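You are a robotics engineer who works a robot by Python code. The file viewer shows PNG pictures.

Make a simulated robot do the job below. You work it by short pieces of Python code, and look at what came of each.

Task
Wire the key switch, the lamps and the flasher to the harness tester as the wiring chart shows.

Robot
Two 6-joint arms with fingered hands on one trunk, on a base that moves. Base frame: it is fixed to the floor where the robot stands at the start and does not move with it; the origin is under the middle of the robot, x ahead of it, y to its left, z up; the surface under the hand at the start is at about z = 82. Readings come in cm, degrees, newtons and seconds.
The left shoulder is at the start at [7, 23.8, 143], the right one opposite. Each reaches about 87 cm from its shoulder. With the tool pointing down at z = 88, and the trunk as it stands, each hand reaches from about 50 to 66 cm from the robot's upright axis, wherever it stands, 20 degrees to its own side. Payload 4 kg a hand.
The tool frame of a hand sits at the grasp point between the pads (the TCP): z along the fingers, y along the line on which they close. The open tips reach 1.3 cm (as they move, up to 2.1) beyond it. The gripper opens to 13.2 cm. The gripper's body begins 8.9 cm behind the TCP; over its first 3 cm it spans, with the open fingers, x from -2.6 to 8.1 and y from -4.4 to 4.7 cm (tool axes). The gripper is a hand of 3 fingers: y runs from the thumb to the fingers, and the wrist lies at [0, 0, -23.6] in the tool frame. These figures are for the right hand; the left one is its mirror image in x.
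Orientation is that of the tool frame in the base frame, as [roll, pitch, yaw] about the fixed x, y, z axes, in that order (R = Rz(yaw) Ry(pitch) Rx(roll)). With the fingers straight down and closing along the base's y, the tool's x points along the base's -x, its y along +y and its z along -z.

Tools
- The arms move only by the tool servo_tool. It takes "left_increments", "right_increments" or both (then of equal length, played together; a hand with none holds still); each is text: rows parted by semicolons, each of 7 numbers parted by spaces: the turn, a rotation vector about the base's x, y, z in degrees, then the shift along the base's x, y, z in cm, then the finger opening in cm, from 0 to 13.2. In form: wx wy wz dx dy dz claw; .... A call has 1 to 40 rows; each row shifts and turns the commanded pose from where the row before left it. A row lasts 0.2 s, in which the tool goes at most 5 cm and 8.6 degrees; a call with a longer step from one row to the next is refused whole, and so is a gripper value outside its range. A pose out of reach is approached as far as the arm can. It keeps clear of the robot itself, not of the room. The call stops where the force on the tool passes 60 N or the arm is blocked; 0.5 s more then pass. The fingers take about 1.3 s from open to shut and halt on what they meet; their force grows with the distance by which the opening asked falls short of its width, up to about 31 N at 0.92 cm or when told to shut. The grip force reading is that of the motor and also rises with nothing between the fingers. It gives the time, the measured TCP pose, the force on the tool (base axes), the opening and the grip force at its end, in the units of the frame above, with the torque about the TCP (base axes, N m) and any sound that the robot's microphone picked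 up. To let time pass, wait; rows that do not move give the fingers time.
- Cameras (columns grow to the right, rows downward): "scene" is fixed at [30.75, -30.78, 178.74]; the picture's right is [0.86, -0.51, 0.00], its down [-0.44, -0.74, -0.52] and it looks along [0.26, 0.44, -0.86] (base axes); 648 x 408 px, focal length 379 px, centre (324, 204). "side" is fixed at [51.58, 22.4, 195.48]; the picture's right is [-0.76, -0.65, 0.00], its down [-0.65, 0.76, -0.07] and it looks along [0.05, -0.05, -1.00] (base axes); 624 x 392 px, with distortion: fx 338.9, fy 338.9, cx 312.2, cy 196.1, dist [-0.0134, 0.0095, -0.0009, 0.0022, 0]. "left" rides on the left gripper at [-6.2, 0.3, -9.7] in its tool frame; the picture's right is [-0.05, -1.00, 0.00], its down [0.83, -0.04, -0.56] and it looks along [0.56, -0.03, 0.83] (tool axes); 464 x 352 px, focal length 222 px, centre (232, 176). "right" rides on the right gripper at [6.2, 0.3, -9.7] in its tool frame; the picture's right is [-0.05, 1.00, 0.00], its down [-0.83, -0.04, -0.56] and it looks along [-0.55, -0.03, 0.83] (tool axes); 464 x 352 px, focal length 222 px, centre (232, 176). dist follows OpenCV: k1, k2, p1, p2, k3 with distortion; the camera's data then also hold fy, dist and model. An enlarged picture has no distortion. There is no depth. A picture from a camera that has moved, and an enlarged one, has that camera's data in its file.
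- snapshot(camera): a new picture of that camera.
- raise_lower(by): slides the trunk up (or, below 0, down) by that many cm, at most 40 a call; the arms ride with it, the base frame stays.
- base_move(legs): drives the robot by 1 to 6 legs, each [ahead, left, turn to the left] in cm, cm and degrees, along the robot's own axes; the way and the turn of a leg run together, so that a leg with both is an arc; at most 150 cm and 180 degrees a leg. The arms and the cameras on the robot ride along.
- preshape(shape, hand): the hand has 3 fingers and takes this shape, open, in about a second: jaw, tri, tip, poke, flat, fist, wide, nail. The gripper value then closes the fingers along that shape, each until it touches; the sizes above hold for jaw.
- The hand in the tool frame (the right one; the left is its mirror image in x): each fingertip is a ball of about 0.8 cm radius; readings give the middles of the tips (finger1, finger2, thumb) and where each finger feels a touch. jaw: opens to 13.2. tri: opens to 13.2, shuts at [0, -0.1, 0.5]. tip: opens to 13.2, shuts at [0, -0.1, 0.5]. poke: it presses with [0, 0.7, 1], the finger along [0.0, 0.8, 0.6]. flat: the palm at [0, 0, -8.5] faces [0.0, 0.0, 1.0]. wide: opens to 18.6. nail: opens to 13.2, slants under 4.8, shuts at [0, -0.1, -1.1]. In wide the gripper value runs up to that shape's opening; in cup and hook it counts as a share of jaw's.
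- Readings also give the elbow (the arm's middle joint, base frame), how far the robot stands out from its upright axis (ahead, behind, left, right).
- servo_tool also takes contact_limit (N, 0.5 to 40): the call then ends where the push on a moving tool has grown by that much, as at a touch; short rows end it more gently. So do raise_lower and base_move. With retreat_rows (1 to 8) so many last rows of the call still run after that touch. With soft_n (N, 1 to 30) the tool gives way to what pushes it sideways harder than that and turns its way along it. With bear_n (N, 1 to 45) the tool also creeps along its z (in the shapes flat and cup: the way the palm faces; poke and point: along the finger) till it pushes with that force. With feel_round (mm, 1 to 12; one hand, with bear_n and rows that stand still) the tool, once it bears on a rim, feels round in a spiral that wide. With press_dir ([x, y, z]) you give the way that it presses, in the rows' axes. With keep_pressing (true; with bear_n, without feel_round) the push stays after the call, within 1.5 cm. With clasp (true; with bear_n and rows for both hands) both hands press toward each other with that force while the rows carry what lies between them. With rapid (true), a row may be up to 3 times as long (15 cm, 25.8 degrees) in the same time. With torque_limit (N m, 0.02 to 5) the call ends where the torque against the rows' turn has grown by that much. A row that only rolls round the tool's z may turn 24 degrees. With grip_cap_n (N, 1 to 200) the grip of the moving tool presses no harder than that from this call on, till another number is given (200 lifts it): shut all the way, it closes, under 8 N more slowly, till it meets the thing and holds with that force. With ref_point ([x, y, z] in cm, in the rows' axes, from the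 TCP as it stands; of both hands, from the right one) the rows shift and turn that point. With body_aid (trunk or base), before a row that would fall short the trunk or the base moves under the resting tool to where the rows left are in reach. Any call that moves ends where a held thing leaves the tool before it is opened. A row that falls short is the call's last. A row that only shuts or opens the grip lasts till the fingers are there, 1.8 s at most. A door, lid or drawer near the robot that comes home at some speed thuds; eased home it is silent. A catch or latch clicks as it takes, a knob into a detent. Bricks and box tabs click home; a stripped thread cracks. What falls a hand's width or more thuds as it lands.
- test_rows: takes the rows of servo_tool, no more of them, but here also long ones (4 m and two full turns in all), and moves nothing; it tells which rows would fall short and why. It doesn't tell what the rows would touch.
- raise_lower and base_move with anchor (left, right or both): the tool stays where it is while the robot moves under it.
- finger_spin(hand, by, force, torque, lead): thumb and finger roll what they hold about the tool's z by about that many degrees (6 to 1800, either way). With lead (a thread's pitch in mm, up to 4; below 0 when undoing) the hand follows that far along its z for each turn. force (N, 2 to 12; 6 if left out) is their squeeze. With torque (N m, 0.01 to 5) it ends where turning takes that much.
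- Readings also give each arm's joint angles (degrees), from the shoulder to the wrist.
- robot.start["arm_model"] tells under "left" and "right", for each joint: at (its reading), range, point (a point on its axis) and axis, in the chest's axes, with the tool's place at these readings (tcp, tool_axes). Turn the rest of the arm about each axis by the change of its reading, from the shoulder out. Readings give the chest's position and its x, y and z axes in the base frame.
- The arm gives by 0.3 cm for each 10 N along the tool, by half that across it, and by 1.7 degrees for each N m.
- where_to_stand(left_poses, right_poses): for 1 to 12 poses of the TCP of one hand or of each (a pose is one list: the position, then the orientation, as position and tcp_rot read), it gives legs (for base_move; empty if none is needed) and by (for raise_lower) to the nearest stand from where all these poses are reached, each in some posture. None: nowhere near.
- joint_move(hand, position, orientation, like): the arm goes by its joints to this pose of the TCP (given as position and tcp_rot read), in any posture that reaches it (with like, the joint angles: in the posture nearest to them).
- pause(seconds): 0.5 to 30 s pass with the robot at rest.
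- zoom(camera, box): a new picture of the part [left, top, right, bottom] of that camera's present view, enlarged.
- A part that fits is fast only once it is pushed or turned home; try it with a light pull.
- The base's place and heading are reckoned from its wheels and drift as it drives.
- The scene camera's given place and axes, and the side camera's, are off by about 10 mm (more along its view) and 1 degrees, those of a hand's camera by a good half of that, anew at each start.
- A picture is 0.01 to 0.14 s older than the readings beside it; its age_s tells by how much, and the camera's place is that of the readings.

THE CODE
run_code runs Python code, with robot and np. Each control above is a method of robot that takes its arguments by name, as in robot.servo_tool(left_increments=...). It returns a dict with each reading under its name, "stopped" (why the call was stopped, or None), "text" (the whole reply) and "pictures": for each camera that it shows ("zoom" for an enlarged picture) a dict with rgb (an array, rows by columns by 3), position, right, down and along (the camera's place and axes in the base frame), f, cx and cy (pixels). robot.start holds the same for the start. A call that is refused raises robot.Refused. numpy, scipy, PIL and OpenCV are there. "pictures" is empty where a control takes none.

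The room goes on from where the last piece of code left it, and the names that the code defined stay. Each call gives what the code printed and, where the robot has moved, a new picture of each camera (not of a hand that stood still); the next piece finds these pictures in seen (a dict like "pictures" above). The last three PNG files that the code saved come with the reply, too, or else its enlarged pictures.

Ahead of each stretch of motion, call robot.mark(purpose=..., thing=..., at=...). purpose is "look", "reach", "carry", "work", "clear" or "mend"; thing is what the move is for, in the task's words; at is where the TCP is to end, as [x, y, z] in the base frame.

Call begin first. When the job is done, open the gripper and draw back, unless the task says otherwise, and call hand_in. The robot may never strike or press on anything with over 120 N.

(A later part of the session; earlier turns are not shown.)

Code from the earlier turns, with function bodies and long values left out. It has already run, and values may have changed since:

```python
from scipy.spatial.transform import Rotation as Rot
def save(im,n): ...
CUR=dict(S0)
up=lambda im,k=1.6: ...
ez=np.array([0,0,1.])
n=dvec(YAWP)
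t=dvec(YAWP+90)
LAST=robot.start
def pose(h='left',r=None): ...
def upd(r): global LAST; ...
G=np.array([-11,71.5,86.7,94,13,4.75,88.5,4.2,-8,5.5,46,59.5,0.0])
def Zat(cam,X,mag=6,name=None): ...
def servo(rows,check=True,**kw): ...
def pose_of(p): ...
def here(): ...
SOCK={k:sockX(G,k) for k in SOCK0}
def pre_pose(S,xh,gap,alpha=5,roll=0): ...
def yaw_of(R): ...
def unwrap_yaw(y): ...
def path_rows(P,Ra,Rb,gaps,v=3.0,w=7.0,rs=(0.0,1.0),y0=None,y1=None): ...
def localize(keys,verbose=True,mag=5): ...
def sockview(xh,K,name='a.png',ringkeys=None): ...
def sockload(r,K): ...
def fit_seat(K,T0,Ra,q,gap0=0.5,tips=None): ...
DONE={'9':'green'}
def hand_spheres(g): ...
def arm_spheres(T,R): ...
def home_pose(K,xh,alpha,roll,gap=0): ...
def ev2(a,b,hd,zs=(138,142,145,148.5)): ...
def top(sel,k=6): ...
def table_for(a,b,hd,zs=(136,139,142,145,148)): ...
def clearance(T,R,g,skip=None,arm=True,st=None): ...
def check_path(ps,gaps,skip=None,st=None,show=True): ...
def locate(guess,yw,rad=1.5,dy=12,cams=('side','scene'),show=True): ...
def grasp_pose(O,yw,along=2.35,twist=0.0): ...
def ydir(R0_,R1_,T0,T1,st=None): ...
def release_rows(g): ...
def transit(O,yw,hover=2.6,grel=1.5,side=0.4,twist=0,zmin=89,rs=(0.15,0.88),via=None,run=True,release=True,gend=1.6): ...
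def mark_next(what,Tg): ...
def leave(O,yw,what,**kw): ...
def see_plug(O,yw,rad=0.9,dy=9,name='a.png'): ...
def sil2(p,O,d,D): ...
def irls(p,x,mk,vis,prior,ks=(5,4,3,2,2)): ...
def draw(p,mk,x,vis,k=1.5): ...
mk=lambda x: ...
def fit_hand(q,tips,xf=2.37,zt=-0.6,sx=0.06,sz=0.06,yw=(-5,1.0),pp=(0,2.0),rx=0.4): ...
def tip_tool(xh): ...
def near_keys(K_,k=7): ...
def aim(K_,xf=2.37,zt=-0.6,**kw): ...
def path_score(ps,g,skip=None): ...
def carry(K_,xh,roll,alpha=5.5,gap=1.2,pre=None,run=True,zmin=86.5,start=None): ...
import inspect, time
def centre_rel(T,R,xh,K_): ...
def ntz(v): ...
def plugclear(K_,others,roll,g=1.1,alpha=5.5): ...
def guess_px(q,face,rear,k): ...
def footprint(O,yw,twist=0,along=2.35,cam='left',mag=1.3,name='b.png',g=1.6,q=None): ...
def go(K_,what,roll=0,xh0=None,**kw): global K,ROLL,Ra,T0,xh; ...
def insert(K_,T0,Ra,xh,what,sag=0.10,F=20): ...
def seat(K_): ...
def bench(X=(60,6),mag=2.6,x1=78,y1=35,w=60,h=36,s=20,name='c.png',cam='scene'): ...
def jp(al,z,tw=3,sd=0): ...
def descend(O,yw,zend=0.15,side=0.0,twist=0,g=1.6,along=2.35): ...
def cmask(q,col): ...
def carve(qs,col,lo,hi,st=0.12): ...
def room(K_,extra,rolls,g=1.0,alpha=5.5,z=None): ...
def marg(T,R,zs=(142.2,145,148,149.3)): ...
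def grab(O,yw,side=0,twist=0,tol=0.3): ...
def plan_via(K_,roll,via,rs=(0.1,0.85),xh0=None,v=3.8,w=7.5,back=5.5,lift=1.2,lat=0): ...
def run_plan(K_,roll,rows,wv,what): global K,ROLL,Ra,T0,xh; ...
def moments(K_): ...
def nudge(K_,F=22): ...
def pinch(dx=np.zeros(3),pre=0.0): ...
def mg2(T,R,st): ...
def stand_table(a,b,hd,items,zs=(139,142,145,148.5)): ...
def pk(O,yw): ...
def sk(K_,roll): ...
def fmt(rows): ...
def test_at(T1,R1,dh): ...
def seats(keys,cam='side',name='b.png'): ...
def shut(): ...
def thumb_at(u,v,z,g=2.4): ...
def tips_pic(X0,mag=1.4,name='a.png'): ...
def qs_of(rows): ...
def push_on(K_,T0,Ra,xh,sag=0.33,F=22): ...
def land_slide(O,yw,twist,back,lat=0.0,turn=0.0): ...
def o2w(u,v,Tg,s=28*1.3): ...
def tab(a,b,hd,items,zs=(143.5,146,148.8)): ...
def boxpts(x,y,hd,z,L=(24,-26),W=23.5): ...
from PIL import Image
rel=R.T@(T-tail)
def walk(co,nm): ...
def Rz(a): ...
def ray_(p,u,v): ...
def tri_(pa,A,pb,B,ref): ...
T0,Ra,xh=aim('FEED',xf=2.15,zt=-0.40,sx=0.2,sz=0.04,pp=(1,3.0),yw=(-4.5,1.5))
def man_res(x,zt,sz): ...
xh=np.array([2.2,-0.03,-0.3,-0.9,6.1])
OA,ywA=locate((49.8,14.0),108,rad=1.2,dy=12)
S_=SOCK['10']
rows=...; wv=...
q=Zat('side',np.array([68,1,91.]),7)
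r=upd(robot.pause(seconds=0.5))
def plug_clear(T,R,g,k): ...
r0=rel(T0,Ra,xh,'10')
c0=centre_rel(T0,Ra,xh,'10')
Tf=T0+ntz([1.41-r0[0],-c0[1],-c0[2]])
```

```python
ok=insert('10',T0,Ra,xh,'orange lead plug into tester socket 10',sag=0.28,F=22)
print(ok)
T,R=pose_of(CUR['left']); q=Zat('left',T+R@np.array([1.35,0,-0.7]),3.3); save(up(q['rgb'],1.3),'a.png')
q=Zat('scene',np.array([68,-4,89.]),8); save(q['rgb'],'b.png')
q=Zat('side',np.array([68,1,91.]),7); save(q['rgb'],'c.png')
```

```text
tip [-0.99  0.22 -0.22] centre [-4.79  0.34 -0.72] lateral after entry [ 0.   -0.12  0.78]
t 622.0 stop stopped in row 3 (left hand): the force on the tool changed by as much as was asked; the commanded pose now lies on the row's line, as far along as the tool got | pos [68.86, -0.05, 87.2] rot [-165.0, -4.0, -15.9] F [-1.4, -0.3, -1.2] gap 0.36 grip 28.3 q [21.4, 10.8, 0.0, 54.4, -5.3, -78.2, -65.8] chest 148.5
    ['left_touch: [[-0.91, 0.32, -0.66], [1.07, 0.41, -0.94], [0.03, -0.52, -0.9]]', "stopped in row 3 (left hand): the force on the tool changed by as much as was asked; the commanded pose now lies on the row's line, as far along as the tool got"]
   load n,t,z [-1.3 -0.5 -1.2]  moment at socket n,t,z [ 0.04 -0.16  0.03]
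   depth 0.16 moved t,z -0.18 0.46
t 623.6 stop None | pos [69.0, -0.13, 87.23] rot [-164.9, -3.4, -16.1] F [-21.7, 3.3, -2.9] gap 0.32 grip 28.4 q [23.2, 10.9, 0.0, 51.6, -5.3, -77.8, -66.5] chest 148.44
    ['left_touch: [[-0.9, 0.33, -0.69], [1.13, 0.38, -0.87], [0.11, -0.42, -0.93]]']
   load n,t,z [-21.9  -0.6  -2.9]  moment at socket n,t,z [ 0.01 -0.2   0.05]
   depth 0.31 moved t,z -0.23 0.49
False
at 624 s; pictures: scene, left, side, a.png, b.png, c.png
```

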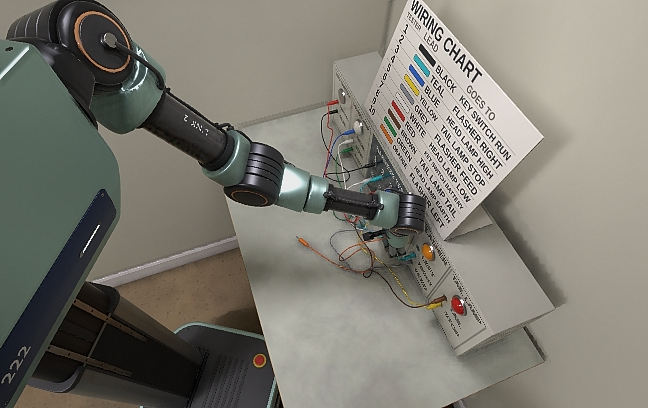

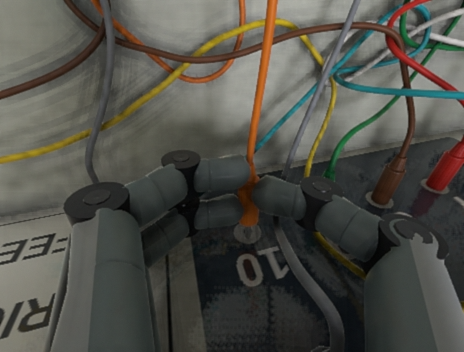

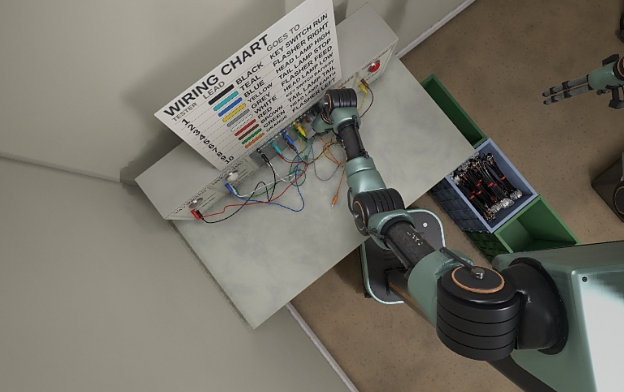

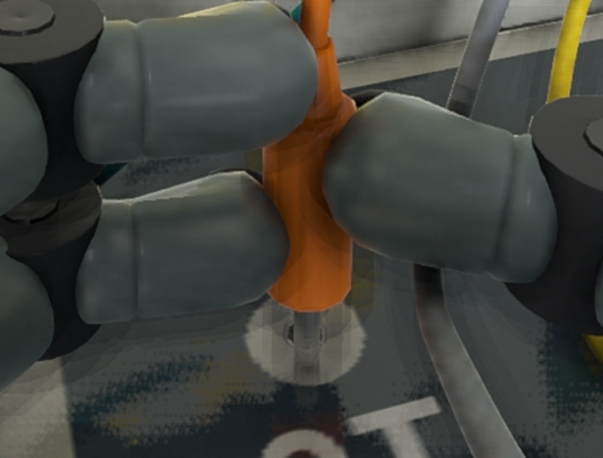

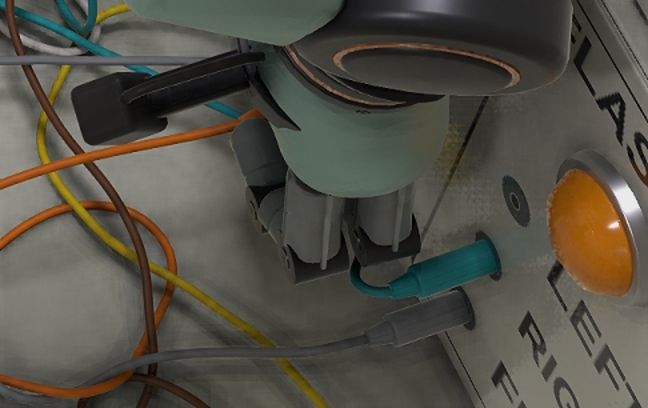

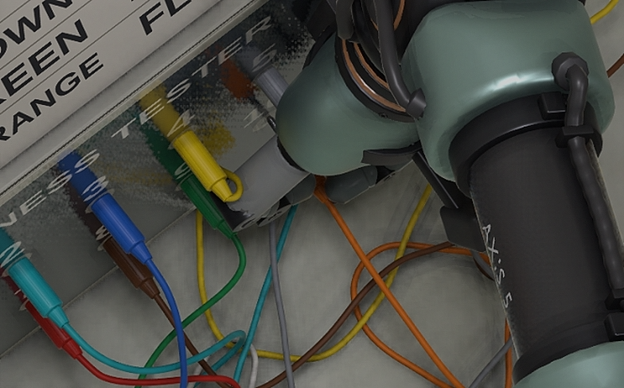

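```python
robot.mark(purpose='mend',thing='orange lead plug into tester socket 10',at=[70.1,-0.3,87.6])
Pb=pose()[0].copy()
r=servo([[0,0,0,*(-0.5*n),0],[0,0,0,*(-0.35*n-0.1*ez),0],[0,0,0,0,0,0,0],[0,0,0,0,0,0,0]]); sockload(r,'10')
time.sleep(0.4)
T0,Ra,xh=aim('10',xf=2.25,zt=-0.72,sx=0.12,pp=(-2,3.0))
T,R=pose_of(CUR['left']); q1=Zat('left',T+R@np.array([2.8,0,-0.8]),6); save(up(q1['rgb'],1.8),'b.png')
```

```text
t 624.5 stop None | pos [68.94, -0.27, 87.49] rot [-165.2, -3.7, -16.2] F [-9.7, 1.9, -2.2] gap 0.32 grip 28.4 q [21.9, 10.9, 0.0, 54.1, -5.0, -78.5, -66.5] chest 148.52
    ['left_touch: [[-0.93, 0.38, -0.66], [1.03, 0.47, -0.96], [0.2, -0.54, -0.86]]']
   load n,t,z [-9.9  0.1 -2.2]  moment at socket n,t,z [ 0.05 -0.15  0.06]
rings ['10'] corr [ 0.01  0.04  0.02 -0.09  0.12 -0.16] res 0.2
   in hand [ 2.17 -0.16 -0.74 -4.91 -1.  ] (27, {0: 0.1, 1: -0.5, 2: -0.1, 3: 0.1, 4: 0.0, 6: 0.2, 7: -0.1}) tip rel [ 0.08 -0.08  0.42]
at 625 s; pictures: scene, side, a.png, b.png
```

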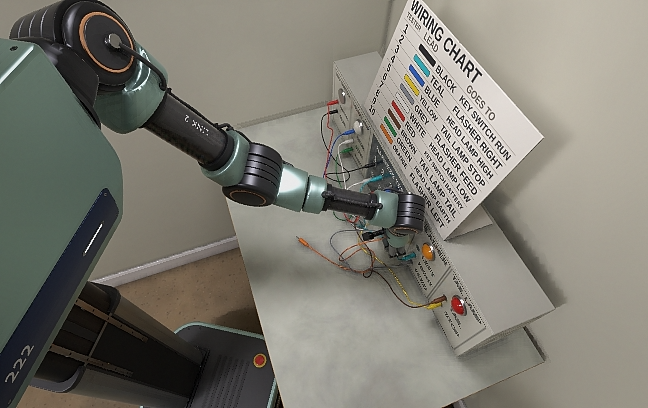

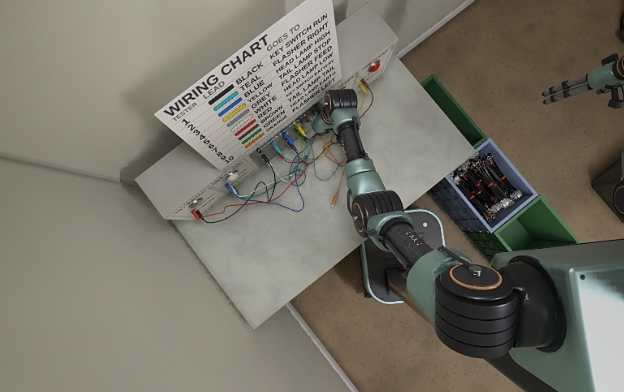

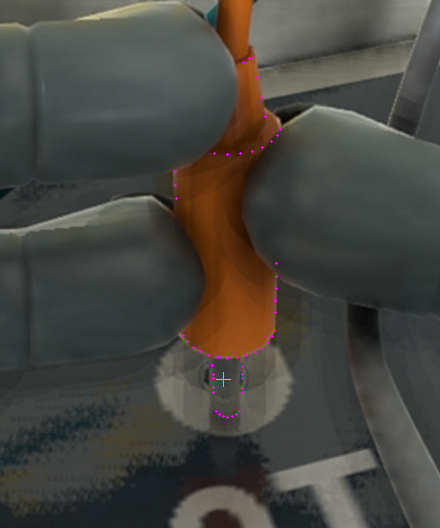

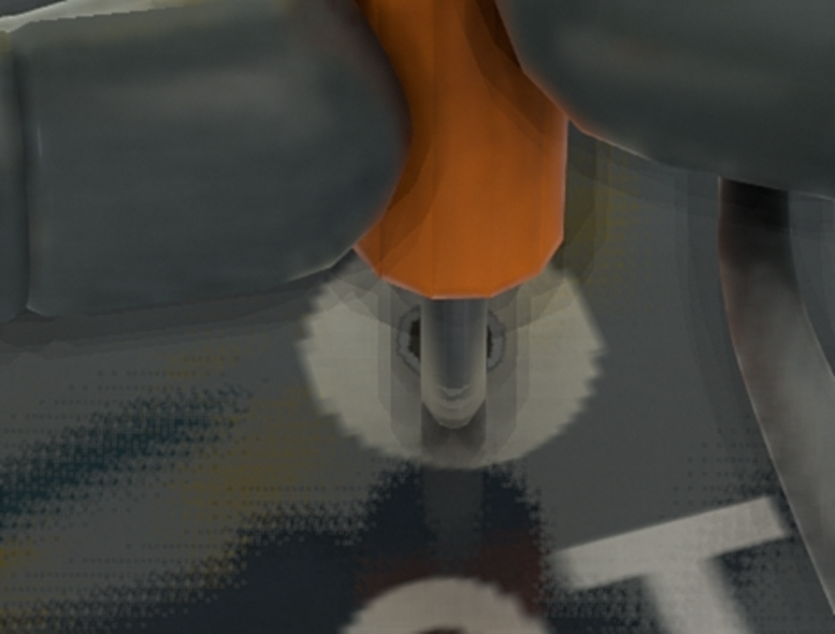

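```python
r=servo([[0,0,0,*(-0.5*n-0.25*ez),0],[0,0,0,*(-0.3*n-0.45*ez+0.08*t),0],[0,0,0,0,0,0,0],[0,0,0,0,0,0,0]]); sockload(r,'10')
time.sleep(0.4)
T0,Ra,xh=aim('10',xf=2.2,zt=-0.74,sx=0.1,pp=(-1.5,2.0))
T,R=pose_of(CUR['left']); q1=Zat('left',T+R@np.array([2.8,0,-0.8]),6); save(up(q1['rgb'],1.8),'b.png')
```

```text
t 625.4 stop None | pos [68.77, 0.01, 86.84] rot [-165.4, -4.2, -16.5] F [-0.5, 0.1, -0.2] gap 0.32 grip 27.9 q [21.0, 10.8, 0.0, 54.6, -5.1, -77.8, -66.3] chest 148.45
    ['left_touch: [[-0.93, 0.35, -0.78], [1.17, 0.43, -0.89], [0.1, -0.57, -0.88]]']
   load n,t,z [-0.5  0.  -0.2]  moment at socket n,t,z [ 0.02 -0.05  0.02]
rings ['10'] corr [ 0.    0.03  0.01 -0.04  0.02 -0.08] res 0.1
   in hand [ 2.18 -0.12 -0.81 -4.35 -1.65] (27, {0: 0.0, 1: -0.8, 2: 0.2, 3: -0.3, 4: 0.3, 6: -0.2, 7: 0.1}) tip rel [-0.29 -0.18  0.11]
at 625 s; pictures: scene, left, side, a.png, b.png
```

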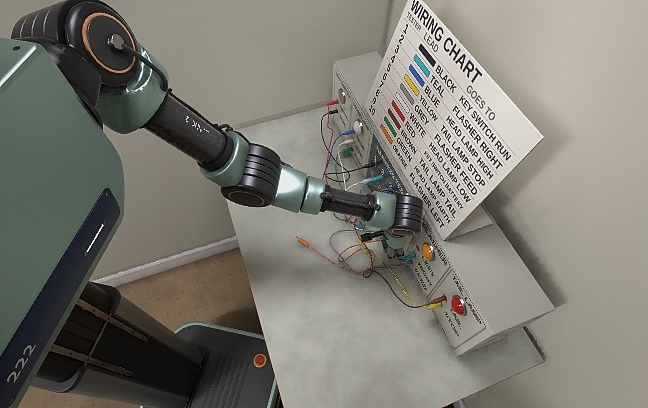

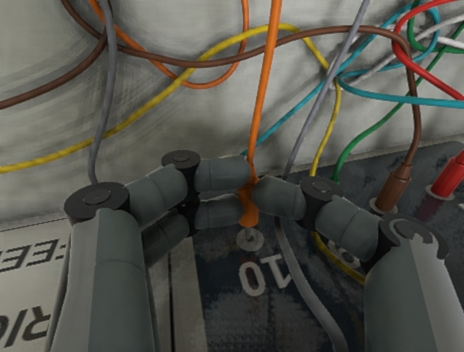

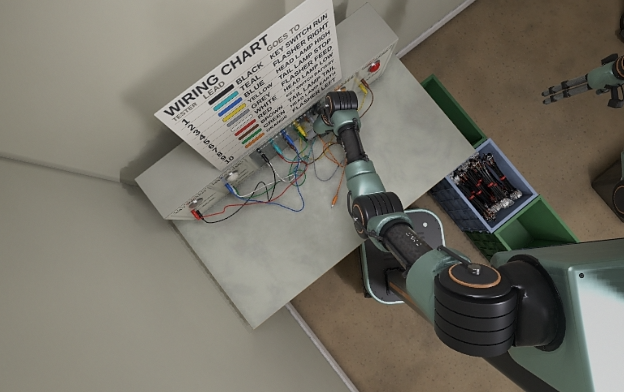

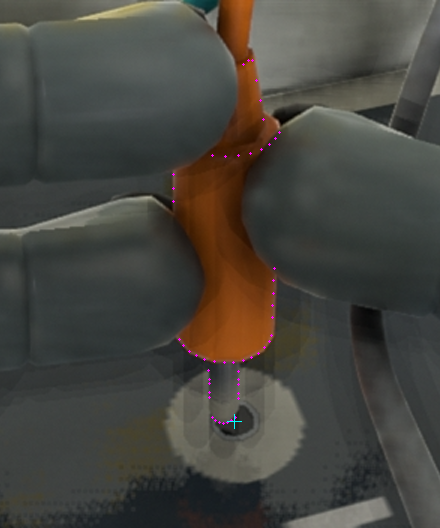

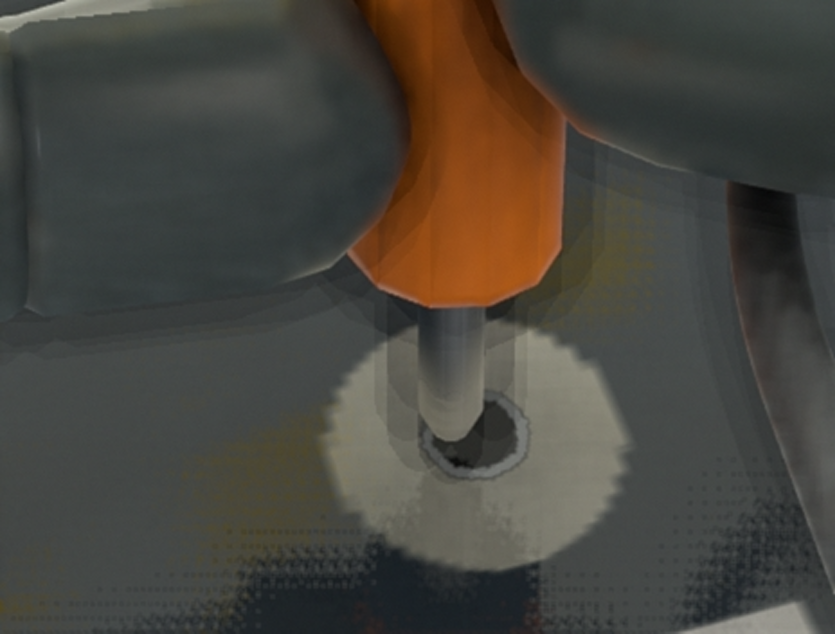

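```python
xh=np.array([2.12,-0.12,-0.87,-4.35,-1.65])
r0=rel(T0,Ra,xh,'10'); c0=centre_rel(T0,Ra,xh,'10'); P0=pose()[0].copy(); print(r0,c0)
d1=np.array([0.1,-r0[1],-r0[2]]); lat=np.array([0,-c0[1]-d1[1],-c0[2]-d1[2]+0.28]); print(lat)
robot.mark(purpose='work',thing='orange lead plug into tester socket 10',at=[70.3,-0.3,87.4])
r=servo([[0,0,0,*ntz(d1),0],[0,0,0,*(0.35*n),0],[0,0,0,*ntz([0.4,0,0]+0.12*lat),0]],contact_limit=6); sockload(r,'10')
dd=pose()[0]-P0; dep=r0[0]+dd@n; print('depth',round(dep,2),(dd@t).round(2),dd[2].round(2))
ok=False
if dep>0.25:
    r=servo([[0,0,0,*ntz(lat*f_),0] for f_ in (0.3,0.3,0.28,0,0,0,0)],bear_n=22,press_dir=n.tolist()); sockload(r,'10'); dd=pose()[0]-P0; print('depth',round(r0[0]+dd@n,2),(dd@t).round(2),dd[2].round(2)); ok='snap' in r['text']
print(ok)
T,R=pose_of(CUR['left']); q1=Zat('left',T+R@np.array([2.0,0,-0.8]),4); save(up(q1['rgb'],1.5),'a.png')
q=Zat('scene',np.array([68,-4,89.]),8); save(q['rgb'],'b.png')
q=Zat('side',np.array([68,1,91.]),7); save(q['rgb'],'c.png')
```

```text
[-0.36 -0.19  0.16] [-3.86 -0.06 -0.25]
[ 0.   -0.13  0.69]
t 626.4 stop None | pos [69.35, -0.01, 86.78] rot [-165.4, -4.1, -16.4] F [-5.8, 0.7, -1.3] gap 0.32 grip 28.1 q [22.7, 11.0, 0.0, 51.6, -5.0, -76.5, -66.5] chest 148.55
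    ['left_touch: [[-0.82, 0.25, -0.77], [1.03, 0.49, -0.92], [0.22, -0.45, -0.97]]']
   load n,t,z [-5.8 -0.3 -1.3]  moment at socket n,t,z [ 0.05 -0.11  0.09]
depth 0.21 0.08 -0.06
False
at 626 s; pictures: scene, left, side, a.png, b.png, c.png
```

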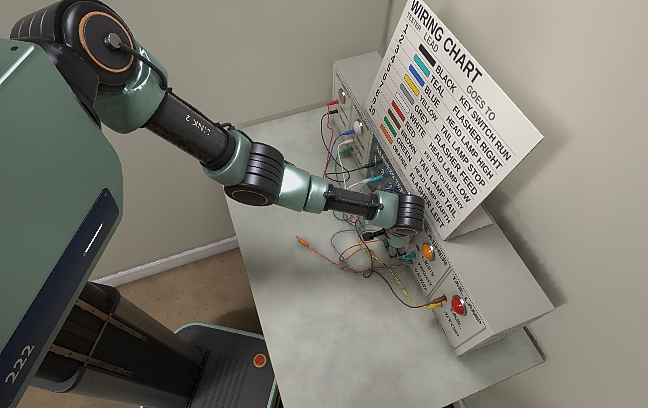

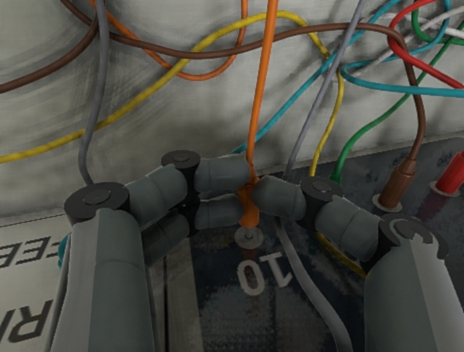

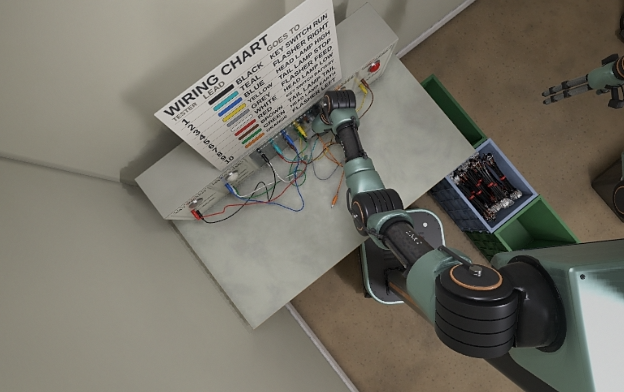

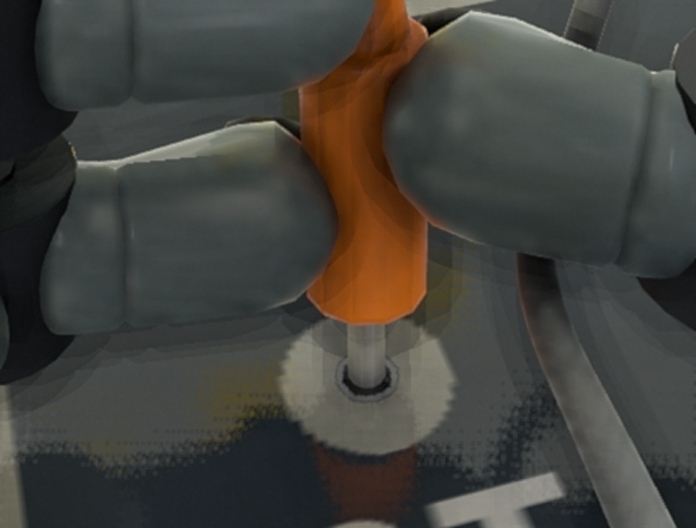

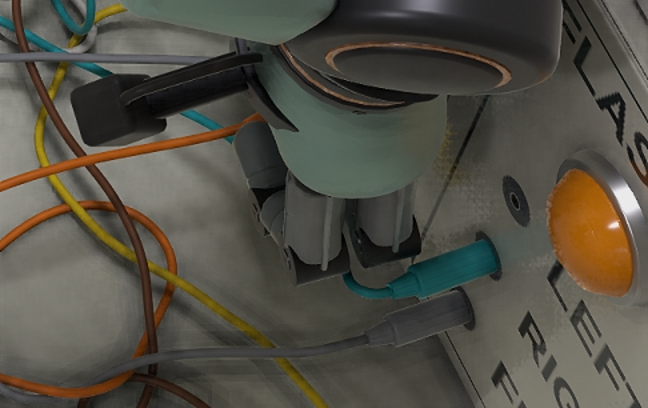

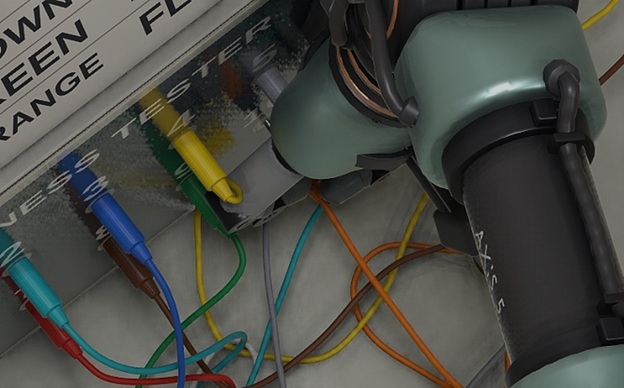

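```python
r=servo([[0,0,0,*ntz(lat*f_),0] for f_ in (0.15,0.25,0.25,0.15,0,0,0)],bear_n=22,press_dir=n.tolist()); sockload(r,'10'); dd=pose()[0]-P0; print('depth',round(r0[0]+dd@n,2),(dd@t).round(2),dd[2].round(2)); ok='snap' in r['text']
print(ok)
T,R=pose_of(CUR['left']); q1=Zat('left',T+R@np.array([2.0,0,-0.8]),4); save(up(q1['rgb'],1.5),'a.png')
q=Zat('scene',np.array([68,-4,89.]),8); save(q['rgb'],'b.png')
q=Zat('side',np.array([68,1,91.]),7); save(q['rgb'],'c.png')
```

```text
t 628.0 stop None | pos [69.85, -0.22, 87.0] rot [-165.2, -3.1, -16.3] F [-19.8, 5.3, 0.0] gap 0.31 grip 28.2 q [25.5, 11.2, 0.0, 47.6, -4.9, -76.0, -67.1] chest 148.45
    ['left_touch: [[-1.02, 0.31, -0.74], [0.99, 0.41, -0.78], [0.2, -0.51, -0.79]]']
   load n,t,z [-20.4   1.7   0. ]  moment at socket n,t,z [0.08 0.03 0.07]
depth 0.74 -0.03 0.16
False
at 628 s; pictures: scene, left, side, a.png, b.png, c.png
```

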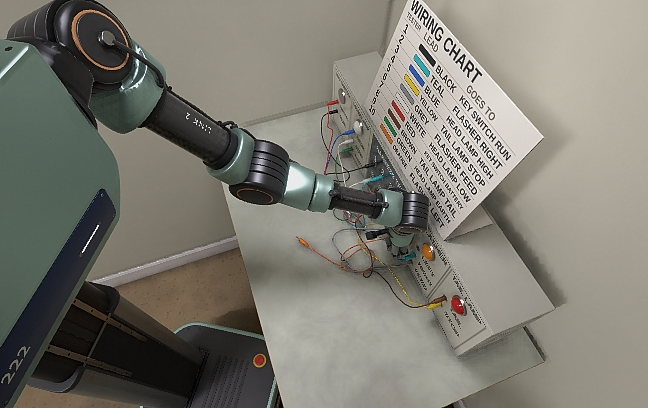

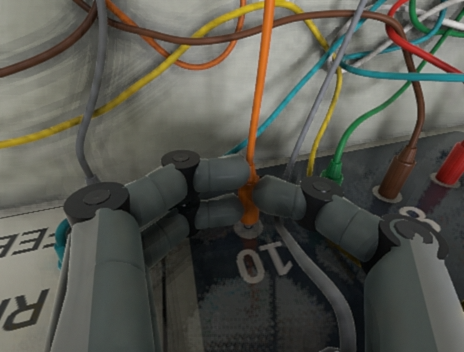

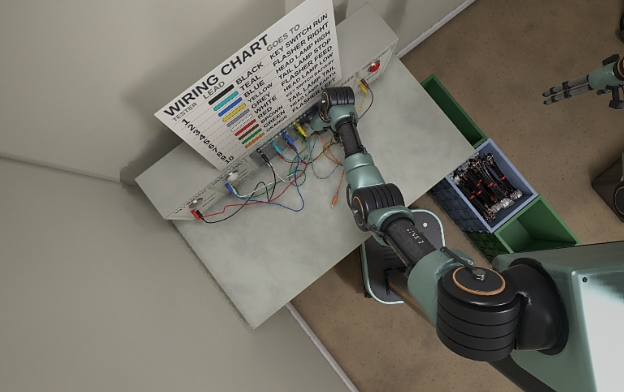

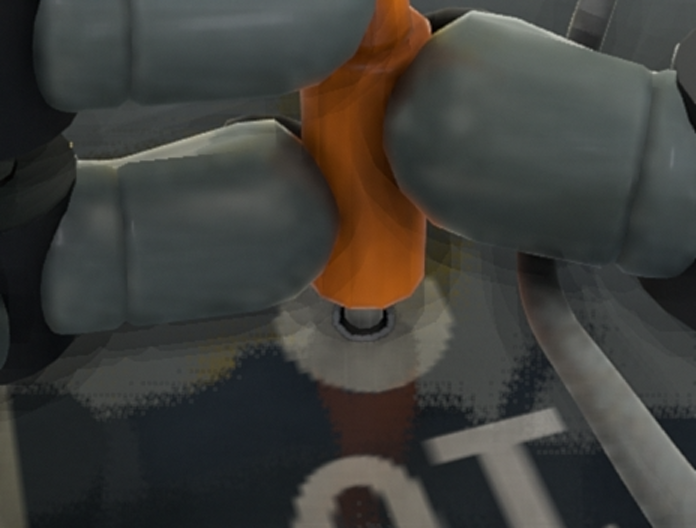

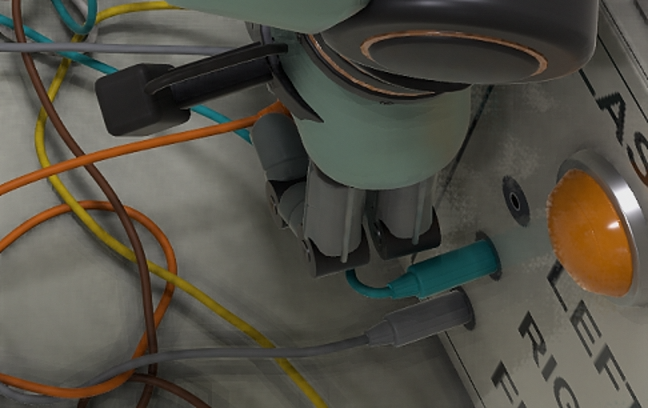

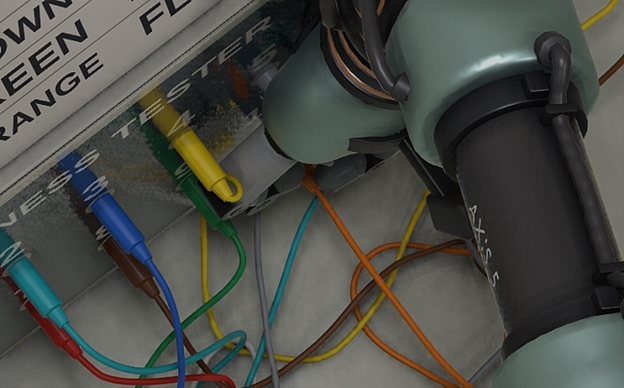

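```python
T0,Ra,xh=aim('10',xf=2.0,zt=-0.74,sx=0.15,pp=(1,3.0))
print(centre_rel(T0,Ra,xh,'10'), LAST['left_fingertips'])
print([(k,plug_clear(T0,Ra,0.35,k)) for k in ('4','RIGHT','9','5')], clearance(T0,Ra,0.35,arm=False))
```

```text
rings ['10'] corr [ 0.01  0.02  0.01 -0.04  0.06 -0.04] res 0.1
   in hand [ 2.08 -0.15 -0.73 -5.05  0.69] (23, {0: 0.1, 1: -0.1, 2: 0.2, 3: -0.0, 4: -0.5, 6: 0.1, 7: 0.1}) tip rel [ 0.67 -0.01  0.09]
[-2.81  0.03 -0.15] [[-1.17, 0.75, -1.15], [1.19, 0.85, -1.06], [-0.05, -1.07, -1.31]]
[('4', (0.15, [0.0, -4.5, -6.1, 1.1], 2.6)), ('RIGHT', (-0.03, [1.2, 5.4, -4.7, 1.0], 2.4)), ('9', (0.75, [0.0, -3.2, -1.6, 1.0], 2.6)), ('5', (0.6, [0.0, -3.9, -7.7, 1.1], 2.6))] {'panel': 0.7570893333900783, 'chart': 1.820114510803911, 'wall': 51.2969883071633, 'table': 4.953373973963693, 'lamp': 2.401836120219607, 'plugs': -0.030203762978543436, 'ik': -99}
at 628 s; pictures: a.png
```

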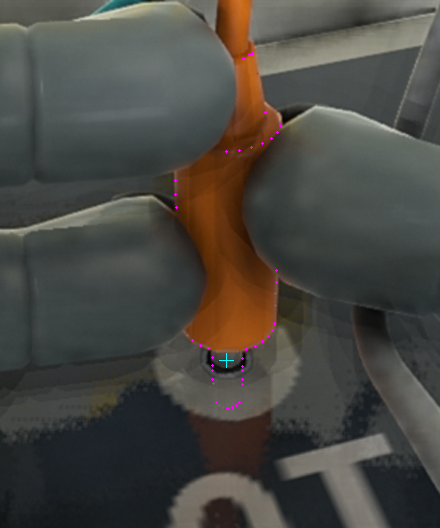

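```python
P1=pose()[0].copy()
lat=np.array([0,-0.02,0.26])
r=servo([[0,0,0,*ntz(lat*f_),0] for f_ in (0.5,0.5,0,0,0)],bear_n=22,press_dir=n.tolist()); sockload(r,'10'); dd=pose()[0]-P1; print('moved',round(dd@n,2),round(dd@t,2),round(dd[2],2)); ok='snap' in r['text']; print(ok)
T0,Ra,xh=aim('10',xf=2.05,zt=-0.72,sx=0.15,pp=(2,3.0))
print(centre_rel(T0,Ra,xh,'10'))
```

```text
t 629.3 stop None | pos [70.46, -0.47, 87.28] rot [-165.3, -3.2, -15.8] F [-18.2, 3.5, -1.7] gap 0.24 grip 28.3 q [26.7, 11.4, 0.0, 46.0, -4.8, -75.8, -67.1] chest 148.53
    ['left_touch: [[-0.82, 0.28, -0.89], [1.02, 0.29, -0.64], [0.19, -0.5, -0.8]]', 'heard: snap']
   load n,t,z [-18.5   0.2  -1.7]  moment at socket n,t,z [-0.01 -0.1   0.09]
moved 0.64 -0.14 0.28
True
rings [] corr [0. 0. 0. 0. 0. 0.] res None
   in hand [ 2.07 -0.15 -0.6  -4.91  3.46] (20, {0: 0.1, 1: -0.2, 2: -0.5, 3: 0.1, 4: -0.2, 6: -0.0, 7: -0.3}) tip rel [1.38 0.03 0.03]
[-2.09  0.03 -0.03]
at 629 s; pictures: scene, left, side, a.png
```

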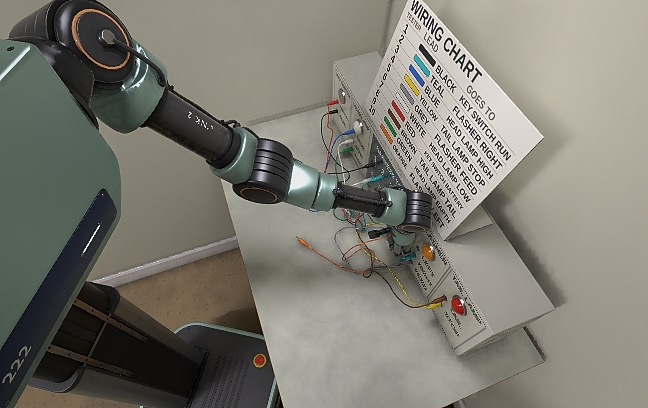

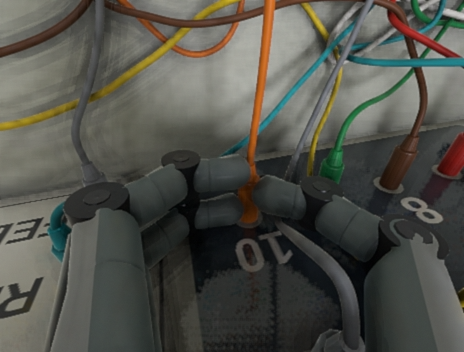

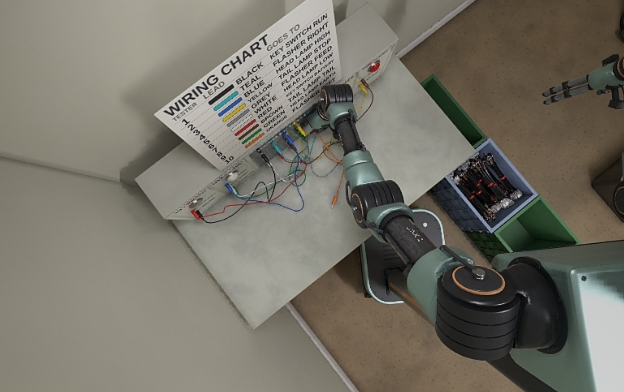

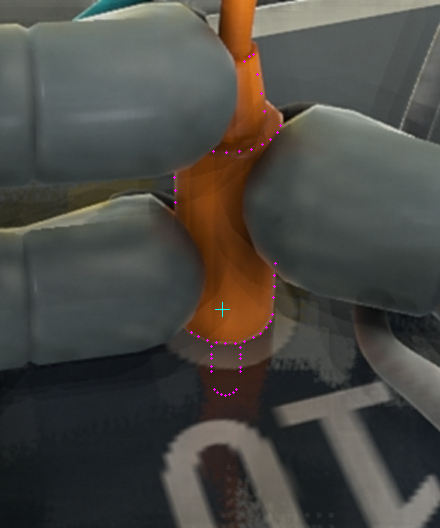

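```python
DONE['10']='orange'
O,yw=locate(OA[:2],ywA,rad=1.5,dy=14)
print(O,yw)
q=Zat('scene',O,6); footprint(O,yw,0,2.35,q=q,name='a.png')
z=robot.zoom(camera='scene',box=[280,195,430,300]); Image.fromarray(z['pictures']['zoom']['rgb']).save('b.png')
room('LEFT',{},[8,10,12,14,16,18],0.9)
```

```text
locate side [49.85 13.47 82.49] 108.5 6.3 0.19
   locate scene [49.87 13.44 82.49] 108.3 6.5 0.21
[49.87 13.44 82.49] 108.32528867740106
LEFT {} roll 8 {'panel': 0.54, 'chart': 1.2, 'table': 10.92, 'lamp': 0.14, 'plugs': 2.18} [19, 24, 30]
LEFT {} roll 10 {'panel': 0.55, 'chart': 1.2, 'table': 10.87, 'lamp': 0.26, 'plugs': 2.33} [19, 24, 30]
LEFT {} roll 12 {'panel': 0.55, 'chart': 1.2, 'table': 10.76, 'lamp': 0.37, 'plugs': 2.46} [19, 24, 29]
LEFT {} roll 14 {'panel': 0.54, 'chart': 1.19, 'table': 10.64, 'lamp': 0.44, 'plugs': 2.59} [18, 23, 28]
LEFT {} roll 16 {'panel': 0.54, 'chart': 1.18, 'table': 10.52, 'lamp': 0.52, 'plugs': 2.73} [18, 23, 27]
LEFT {} roll 18 {'panel': 0.54, 'chart': 1.17, 'table': 10.4, 'lamp': 0.62, 'plugs': 2.87} [18, 23, 27]
at 629 s; pictures: l.png, a.png, b.png
```

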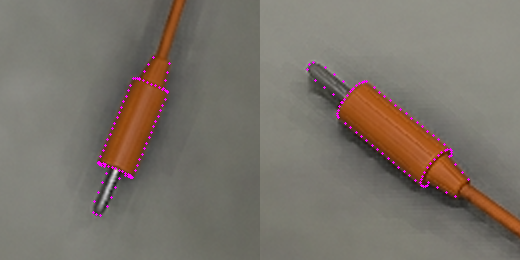

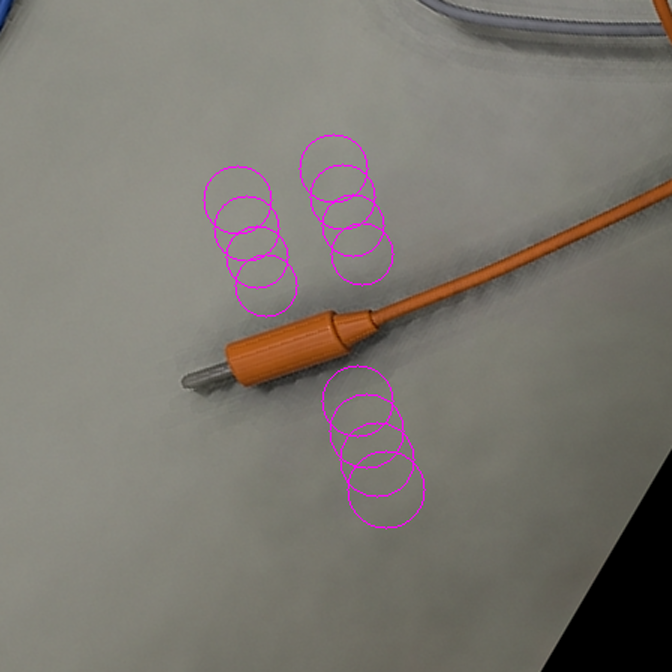

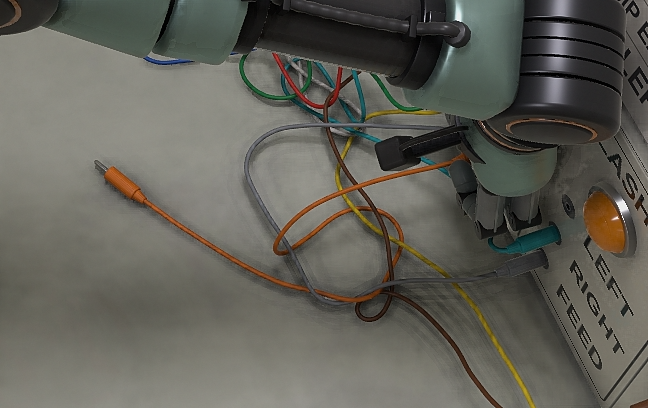

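```python
K='10'
Tg,Rg_=grasp_pose(O,yw); Th=Tg+2.2*ez; Ts,Rs_=here()
rr=release_rows(0.8); rr[0][5]-=0.12; rr[1][5]-=0.1
P=[Ts,Ts-2.0*n+0.05*ez,Ts-4.8*n+1.2*ez,np.array([60.5,2.5,90.3]),np.array([54,7,88.8]),np.array([51.2,10.3,86]),Th]
y0,y1=ydir(Rs_,Rg_,Ts,Th)
rows,ps=path_rows(P,Rs_,Rg_,lambda u:0.8 if u<0.22 else 1.6,v=3.4,w=7.8,rs=(0.2,0.9),y0=y0,y1=y1)
w_=check_path(ps,[r_[6] for r_ in rows],skip='10')
for (P_,R_),r_ in list(zip(ps[1:],rows))[:8]: print(np.round([(P_-S_)@n,(P_-S_)@t,P_[2]-S_[2]],1),r_[6],[(k,plug_clear(P_,R_,r_[6],k)[0]) for k in ('4','RIGHT','5')])
print(rr)
```

```text
path 21 rows {'panel': 0.7, 'chart': 0.8, 'wall': 26.3, 'table': 2.2, 'lamp': 2.3, 'plugs': -0.1, 'ik': 20.2, 'jump': 12}
[-2.7  0.2 -0.7] 0.8 [('4', 0.0), ('RIGHT', -0.05), ('5', 0.65)]
[-4.7  0.2 -0.5] 0.8 [('4', 0.81), ('RIGHT', 0.63), ('5', 1.47)]
[-7.5  0.3  0.8] 0.8 [('4', 3.08), ('RIGHT', 3.25), ('5', 4.16)]
[-9.1  0.5  1.5] 1.6 [('4', 5.17), ('RIGHT', 4.22), ('5', 5.7)]
[-10.3   0.7   2. ] 1.6 [('4', 6.9), ('RIGHT', 5.07), ('5', 5.88)]
[-11.4   0.9   2.3] 1.6 [('4', 8.06), ('RIGHT', 5.73), ('5', 5.69)]
[-12.4   1.1   2.4] 1.6 [('4', 8.35), ('RIGHT', 6.31), ('5', 5.48)]
[-13.3   1.4   2.3] 1.6 [('4', 8.31), ('RIGHT', 6.93), ('5', 5.27)]
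[[0, 0, 0, -0.5470571032394161, 0.09916855648099664, -0.12, 0], [0, 0, 0, -0.3647047354929442, 0.06611237098733111, -0.1, 0.8], [0, 0, 0, 0, 0, 0, 0.8]]
at 629 s; pictures: none, as the robot has not moved
```

```python
robot.mark(purpose='reach',thing='second plug of the orange lead',at=[round(float(v),1) for v in Tg])
r=servo(rr+rows)
time.sleep(0.5)
O,yw=see_plug(O,yw,0.9,9)
seats(['10','5','4','9','RIGHT'],name='b.png')
z=robot.zoom(camera='scene',box=[300,195,450,300]); Image.fromarray(z['pictures']['zoom']['rgb']).save('c.png')
```

```text
t 634.4 stop None | pos [50.63, 10.98, 84.15] rot [179.7, -1.0, 108.1] F [-0.1, 0.3, 0.1] gap 1.41 grip 0.1 q [-19.9, 20.5, 0.0, 94.0, 19.4, -74.6, 62.3] chest 148.5
   seen [49.77 13.44 82.49] 109.2 6.7 0.76 in tool [ 2.49 -0.1   1.61] TCP z cam/read 84.06 84.15
at 634 s; pictures: scene, left, side, a.png, b.png, c.png
```

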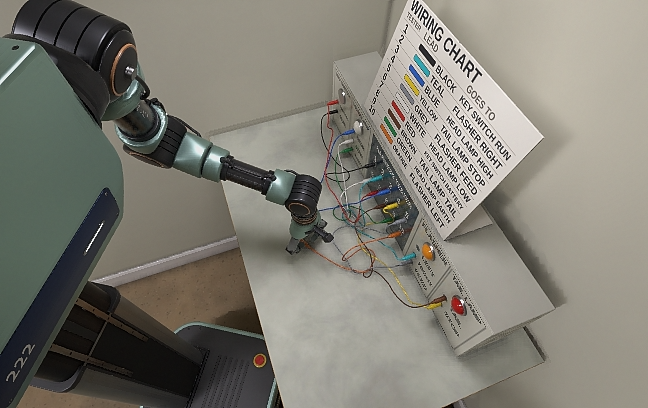

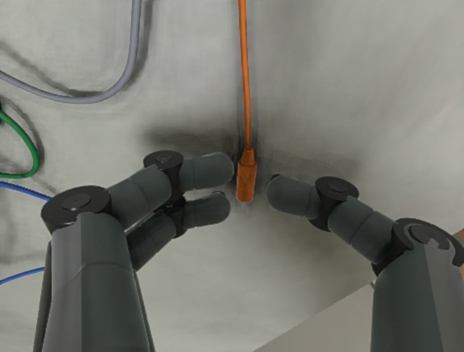

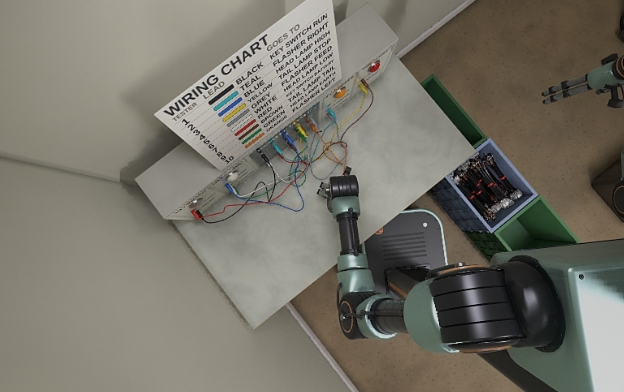

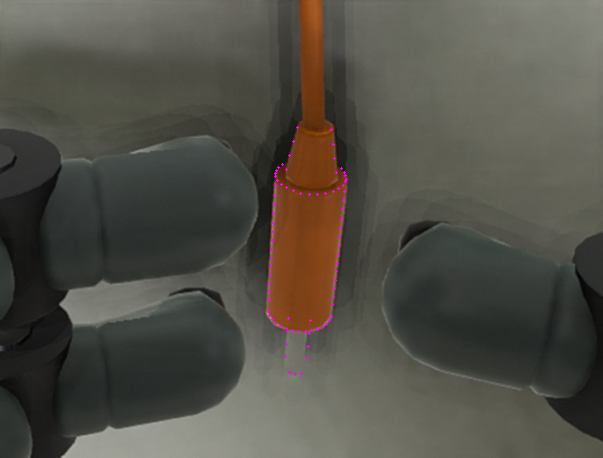

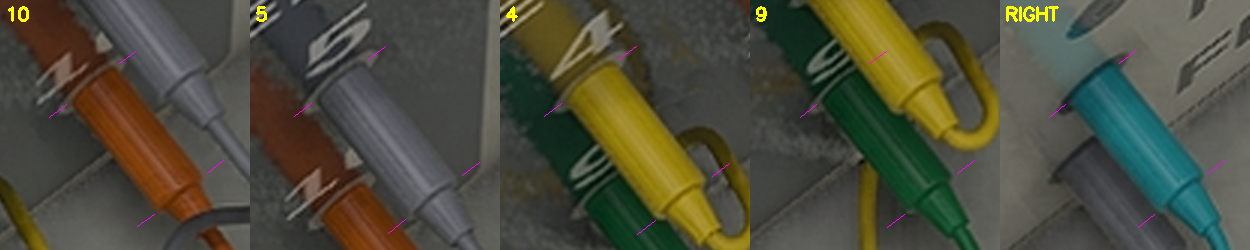

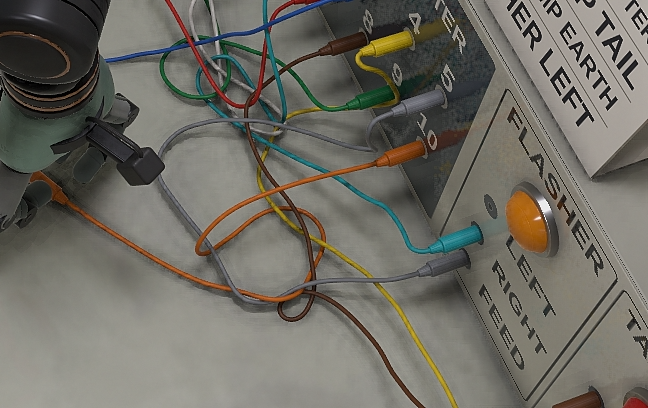

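```python
ok=grab(O,yw,0,0); print(ok)
if ok:
    rows,ps,wv=plan_via('LEFT',16,[(51,7.5,88),(53,0,92.5),(56.5,-4.5,93.8)],rs=(0.05,0.72),back=5.5,lift=1.2,lat=0,v=3.4)
    L_=SOCK['LEFT']
    for P_,R_ in ps: print(P_.round(1),round(np.degrees(np.arctan2(R_[1,0],R_[0,0]))),np.round([(P_-L_)@n,(P_-L_)@t,P_[2]-L_[2]],1))
```

```text
t 635.6 stop None | pos [50.57, 11.34, 81.64] rot [-179.8, -0.2, 108.9] F [0.2, 0.3, 0.5] gap 1.41 grip 0.1 q [-18.7, 19.5, 0.0, 88.5, 19.7, -70.2, 60.9] chest 148.5
   seen [49.76 13.43 82.49] 108.4 6.6 0.35 in tool [ 2.51 -0.17 -0.63] TCP z cam/read 81.85 81.64
t 636.4 stop None | pos [50.54, 11.22, 81.62] rot [-179.9, -0.1, 108.9] F [0.4, 0.8, 4.9] gap 1.47 grip 0.1 q [-18.8, 19.5, 0.0, 88.4, 19.7, -69.9, 60.9] chest 148.5
    ['left_touch: [[-1.07, 1.6, -0.37], [1.12, 1.47, -0.31], [-0.21, -1.46, -0.34]]']
t 638.3 stop None | pos [50.52, 11.28, 83.93] rot [-179.8, -0.1, 109.0] F [0.1, 0.4, -0.1] gap 0.24 grip 27.7 q [-20.7, 21.5, 0.0, 93.9, 21.1, -73.1, 62.9] chest 148.5
    ['left_touch: [[-0.9, 0.31, -0.61], [1.04, 0.37, -0.91], [0.21, -0.58, -0.79]]']
   tips [[-1.18, 0.81, -1.12], [1.16, 0.95, -1.15], [-0.05, -1.0, -1.22]]
True
   path 23 rows {'panel': 3.1, 'chart': 4.3, 'wall': 26.3, 'table': 2.8, 'lamp': 2.5, 'plugs': 2.7, 'ik': 12.3, 'jump': 9}
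[50.6 11.4 83.9] 109 [-23.8  15.6  -9.6]
[50.6 11.  84.4] 109 [-23.7  15.2  -9.1]
[50.7  9.9 85.6] 107 [-23.4  14.1  -7.8]
[50.8  8.8 86.9] 100 [-23.1  13.   -6.6]
[51.   7.8 87.7] 92 [-22.8  12.1  -5.7]
[51.1  6.9 88.5] 85 [-22.5  11.2  -5. ]
[51.2  6.  89.1] 78 [-22.2  10.4  -4.3]
[51.4  5.2 89.7] 71 [-21.9   9.6  -3.7]
[51.6  4.3 90.3] 64 [-21.5   8.8  -3.2]
[51.8  3.5 90.8] 57 [-21.1   8.   -2.7]
[52.1  2.6 91.3] 49 [-20.8   7.2  -2.2]
[52.3  1.8 91.7] 42 [-20.4   6.4  -1.8]
[52.6  1.  92.1] 35 [-19.9   5.7  -1.4]
[52.9  0.2 92.4] 28 [-19.5   5.   -1. ]
[53.3 -0.6 92.7] 21 [-19.    4.2  -0.7]
[53.8 -1.5 93. ] 14 [-18.3   3.4  -0.4]
[54.4 -2.5 93.4] 6 [-17.5   2.6  -0.1]
[55.2 -3.5 93.6] -1 [-16.5   1.8   0.2]
[56.3 -4.3 93.8] -8 [-15.4   1.1   0.3]
[57.7 -5.1 93.8] -15 [-13.8   0.6   0.3]
[60.8 -5.9 93.6] -16 [-10.7   0.4   0.2]
[63.9 -6.5 92.8] -16 [-7.5  0.3 -0.7]
[65.8 -6.8 92.4] -16 [-5.6  0.3 -1. ]
[66.4 -6.9 92.4] -16 [-4.9  0.3 -1.1]
at 638 s; pictures: scene, left, side, a.png
```

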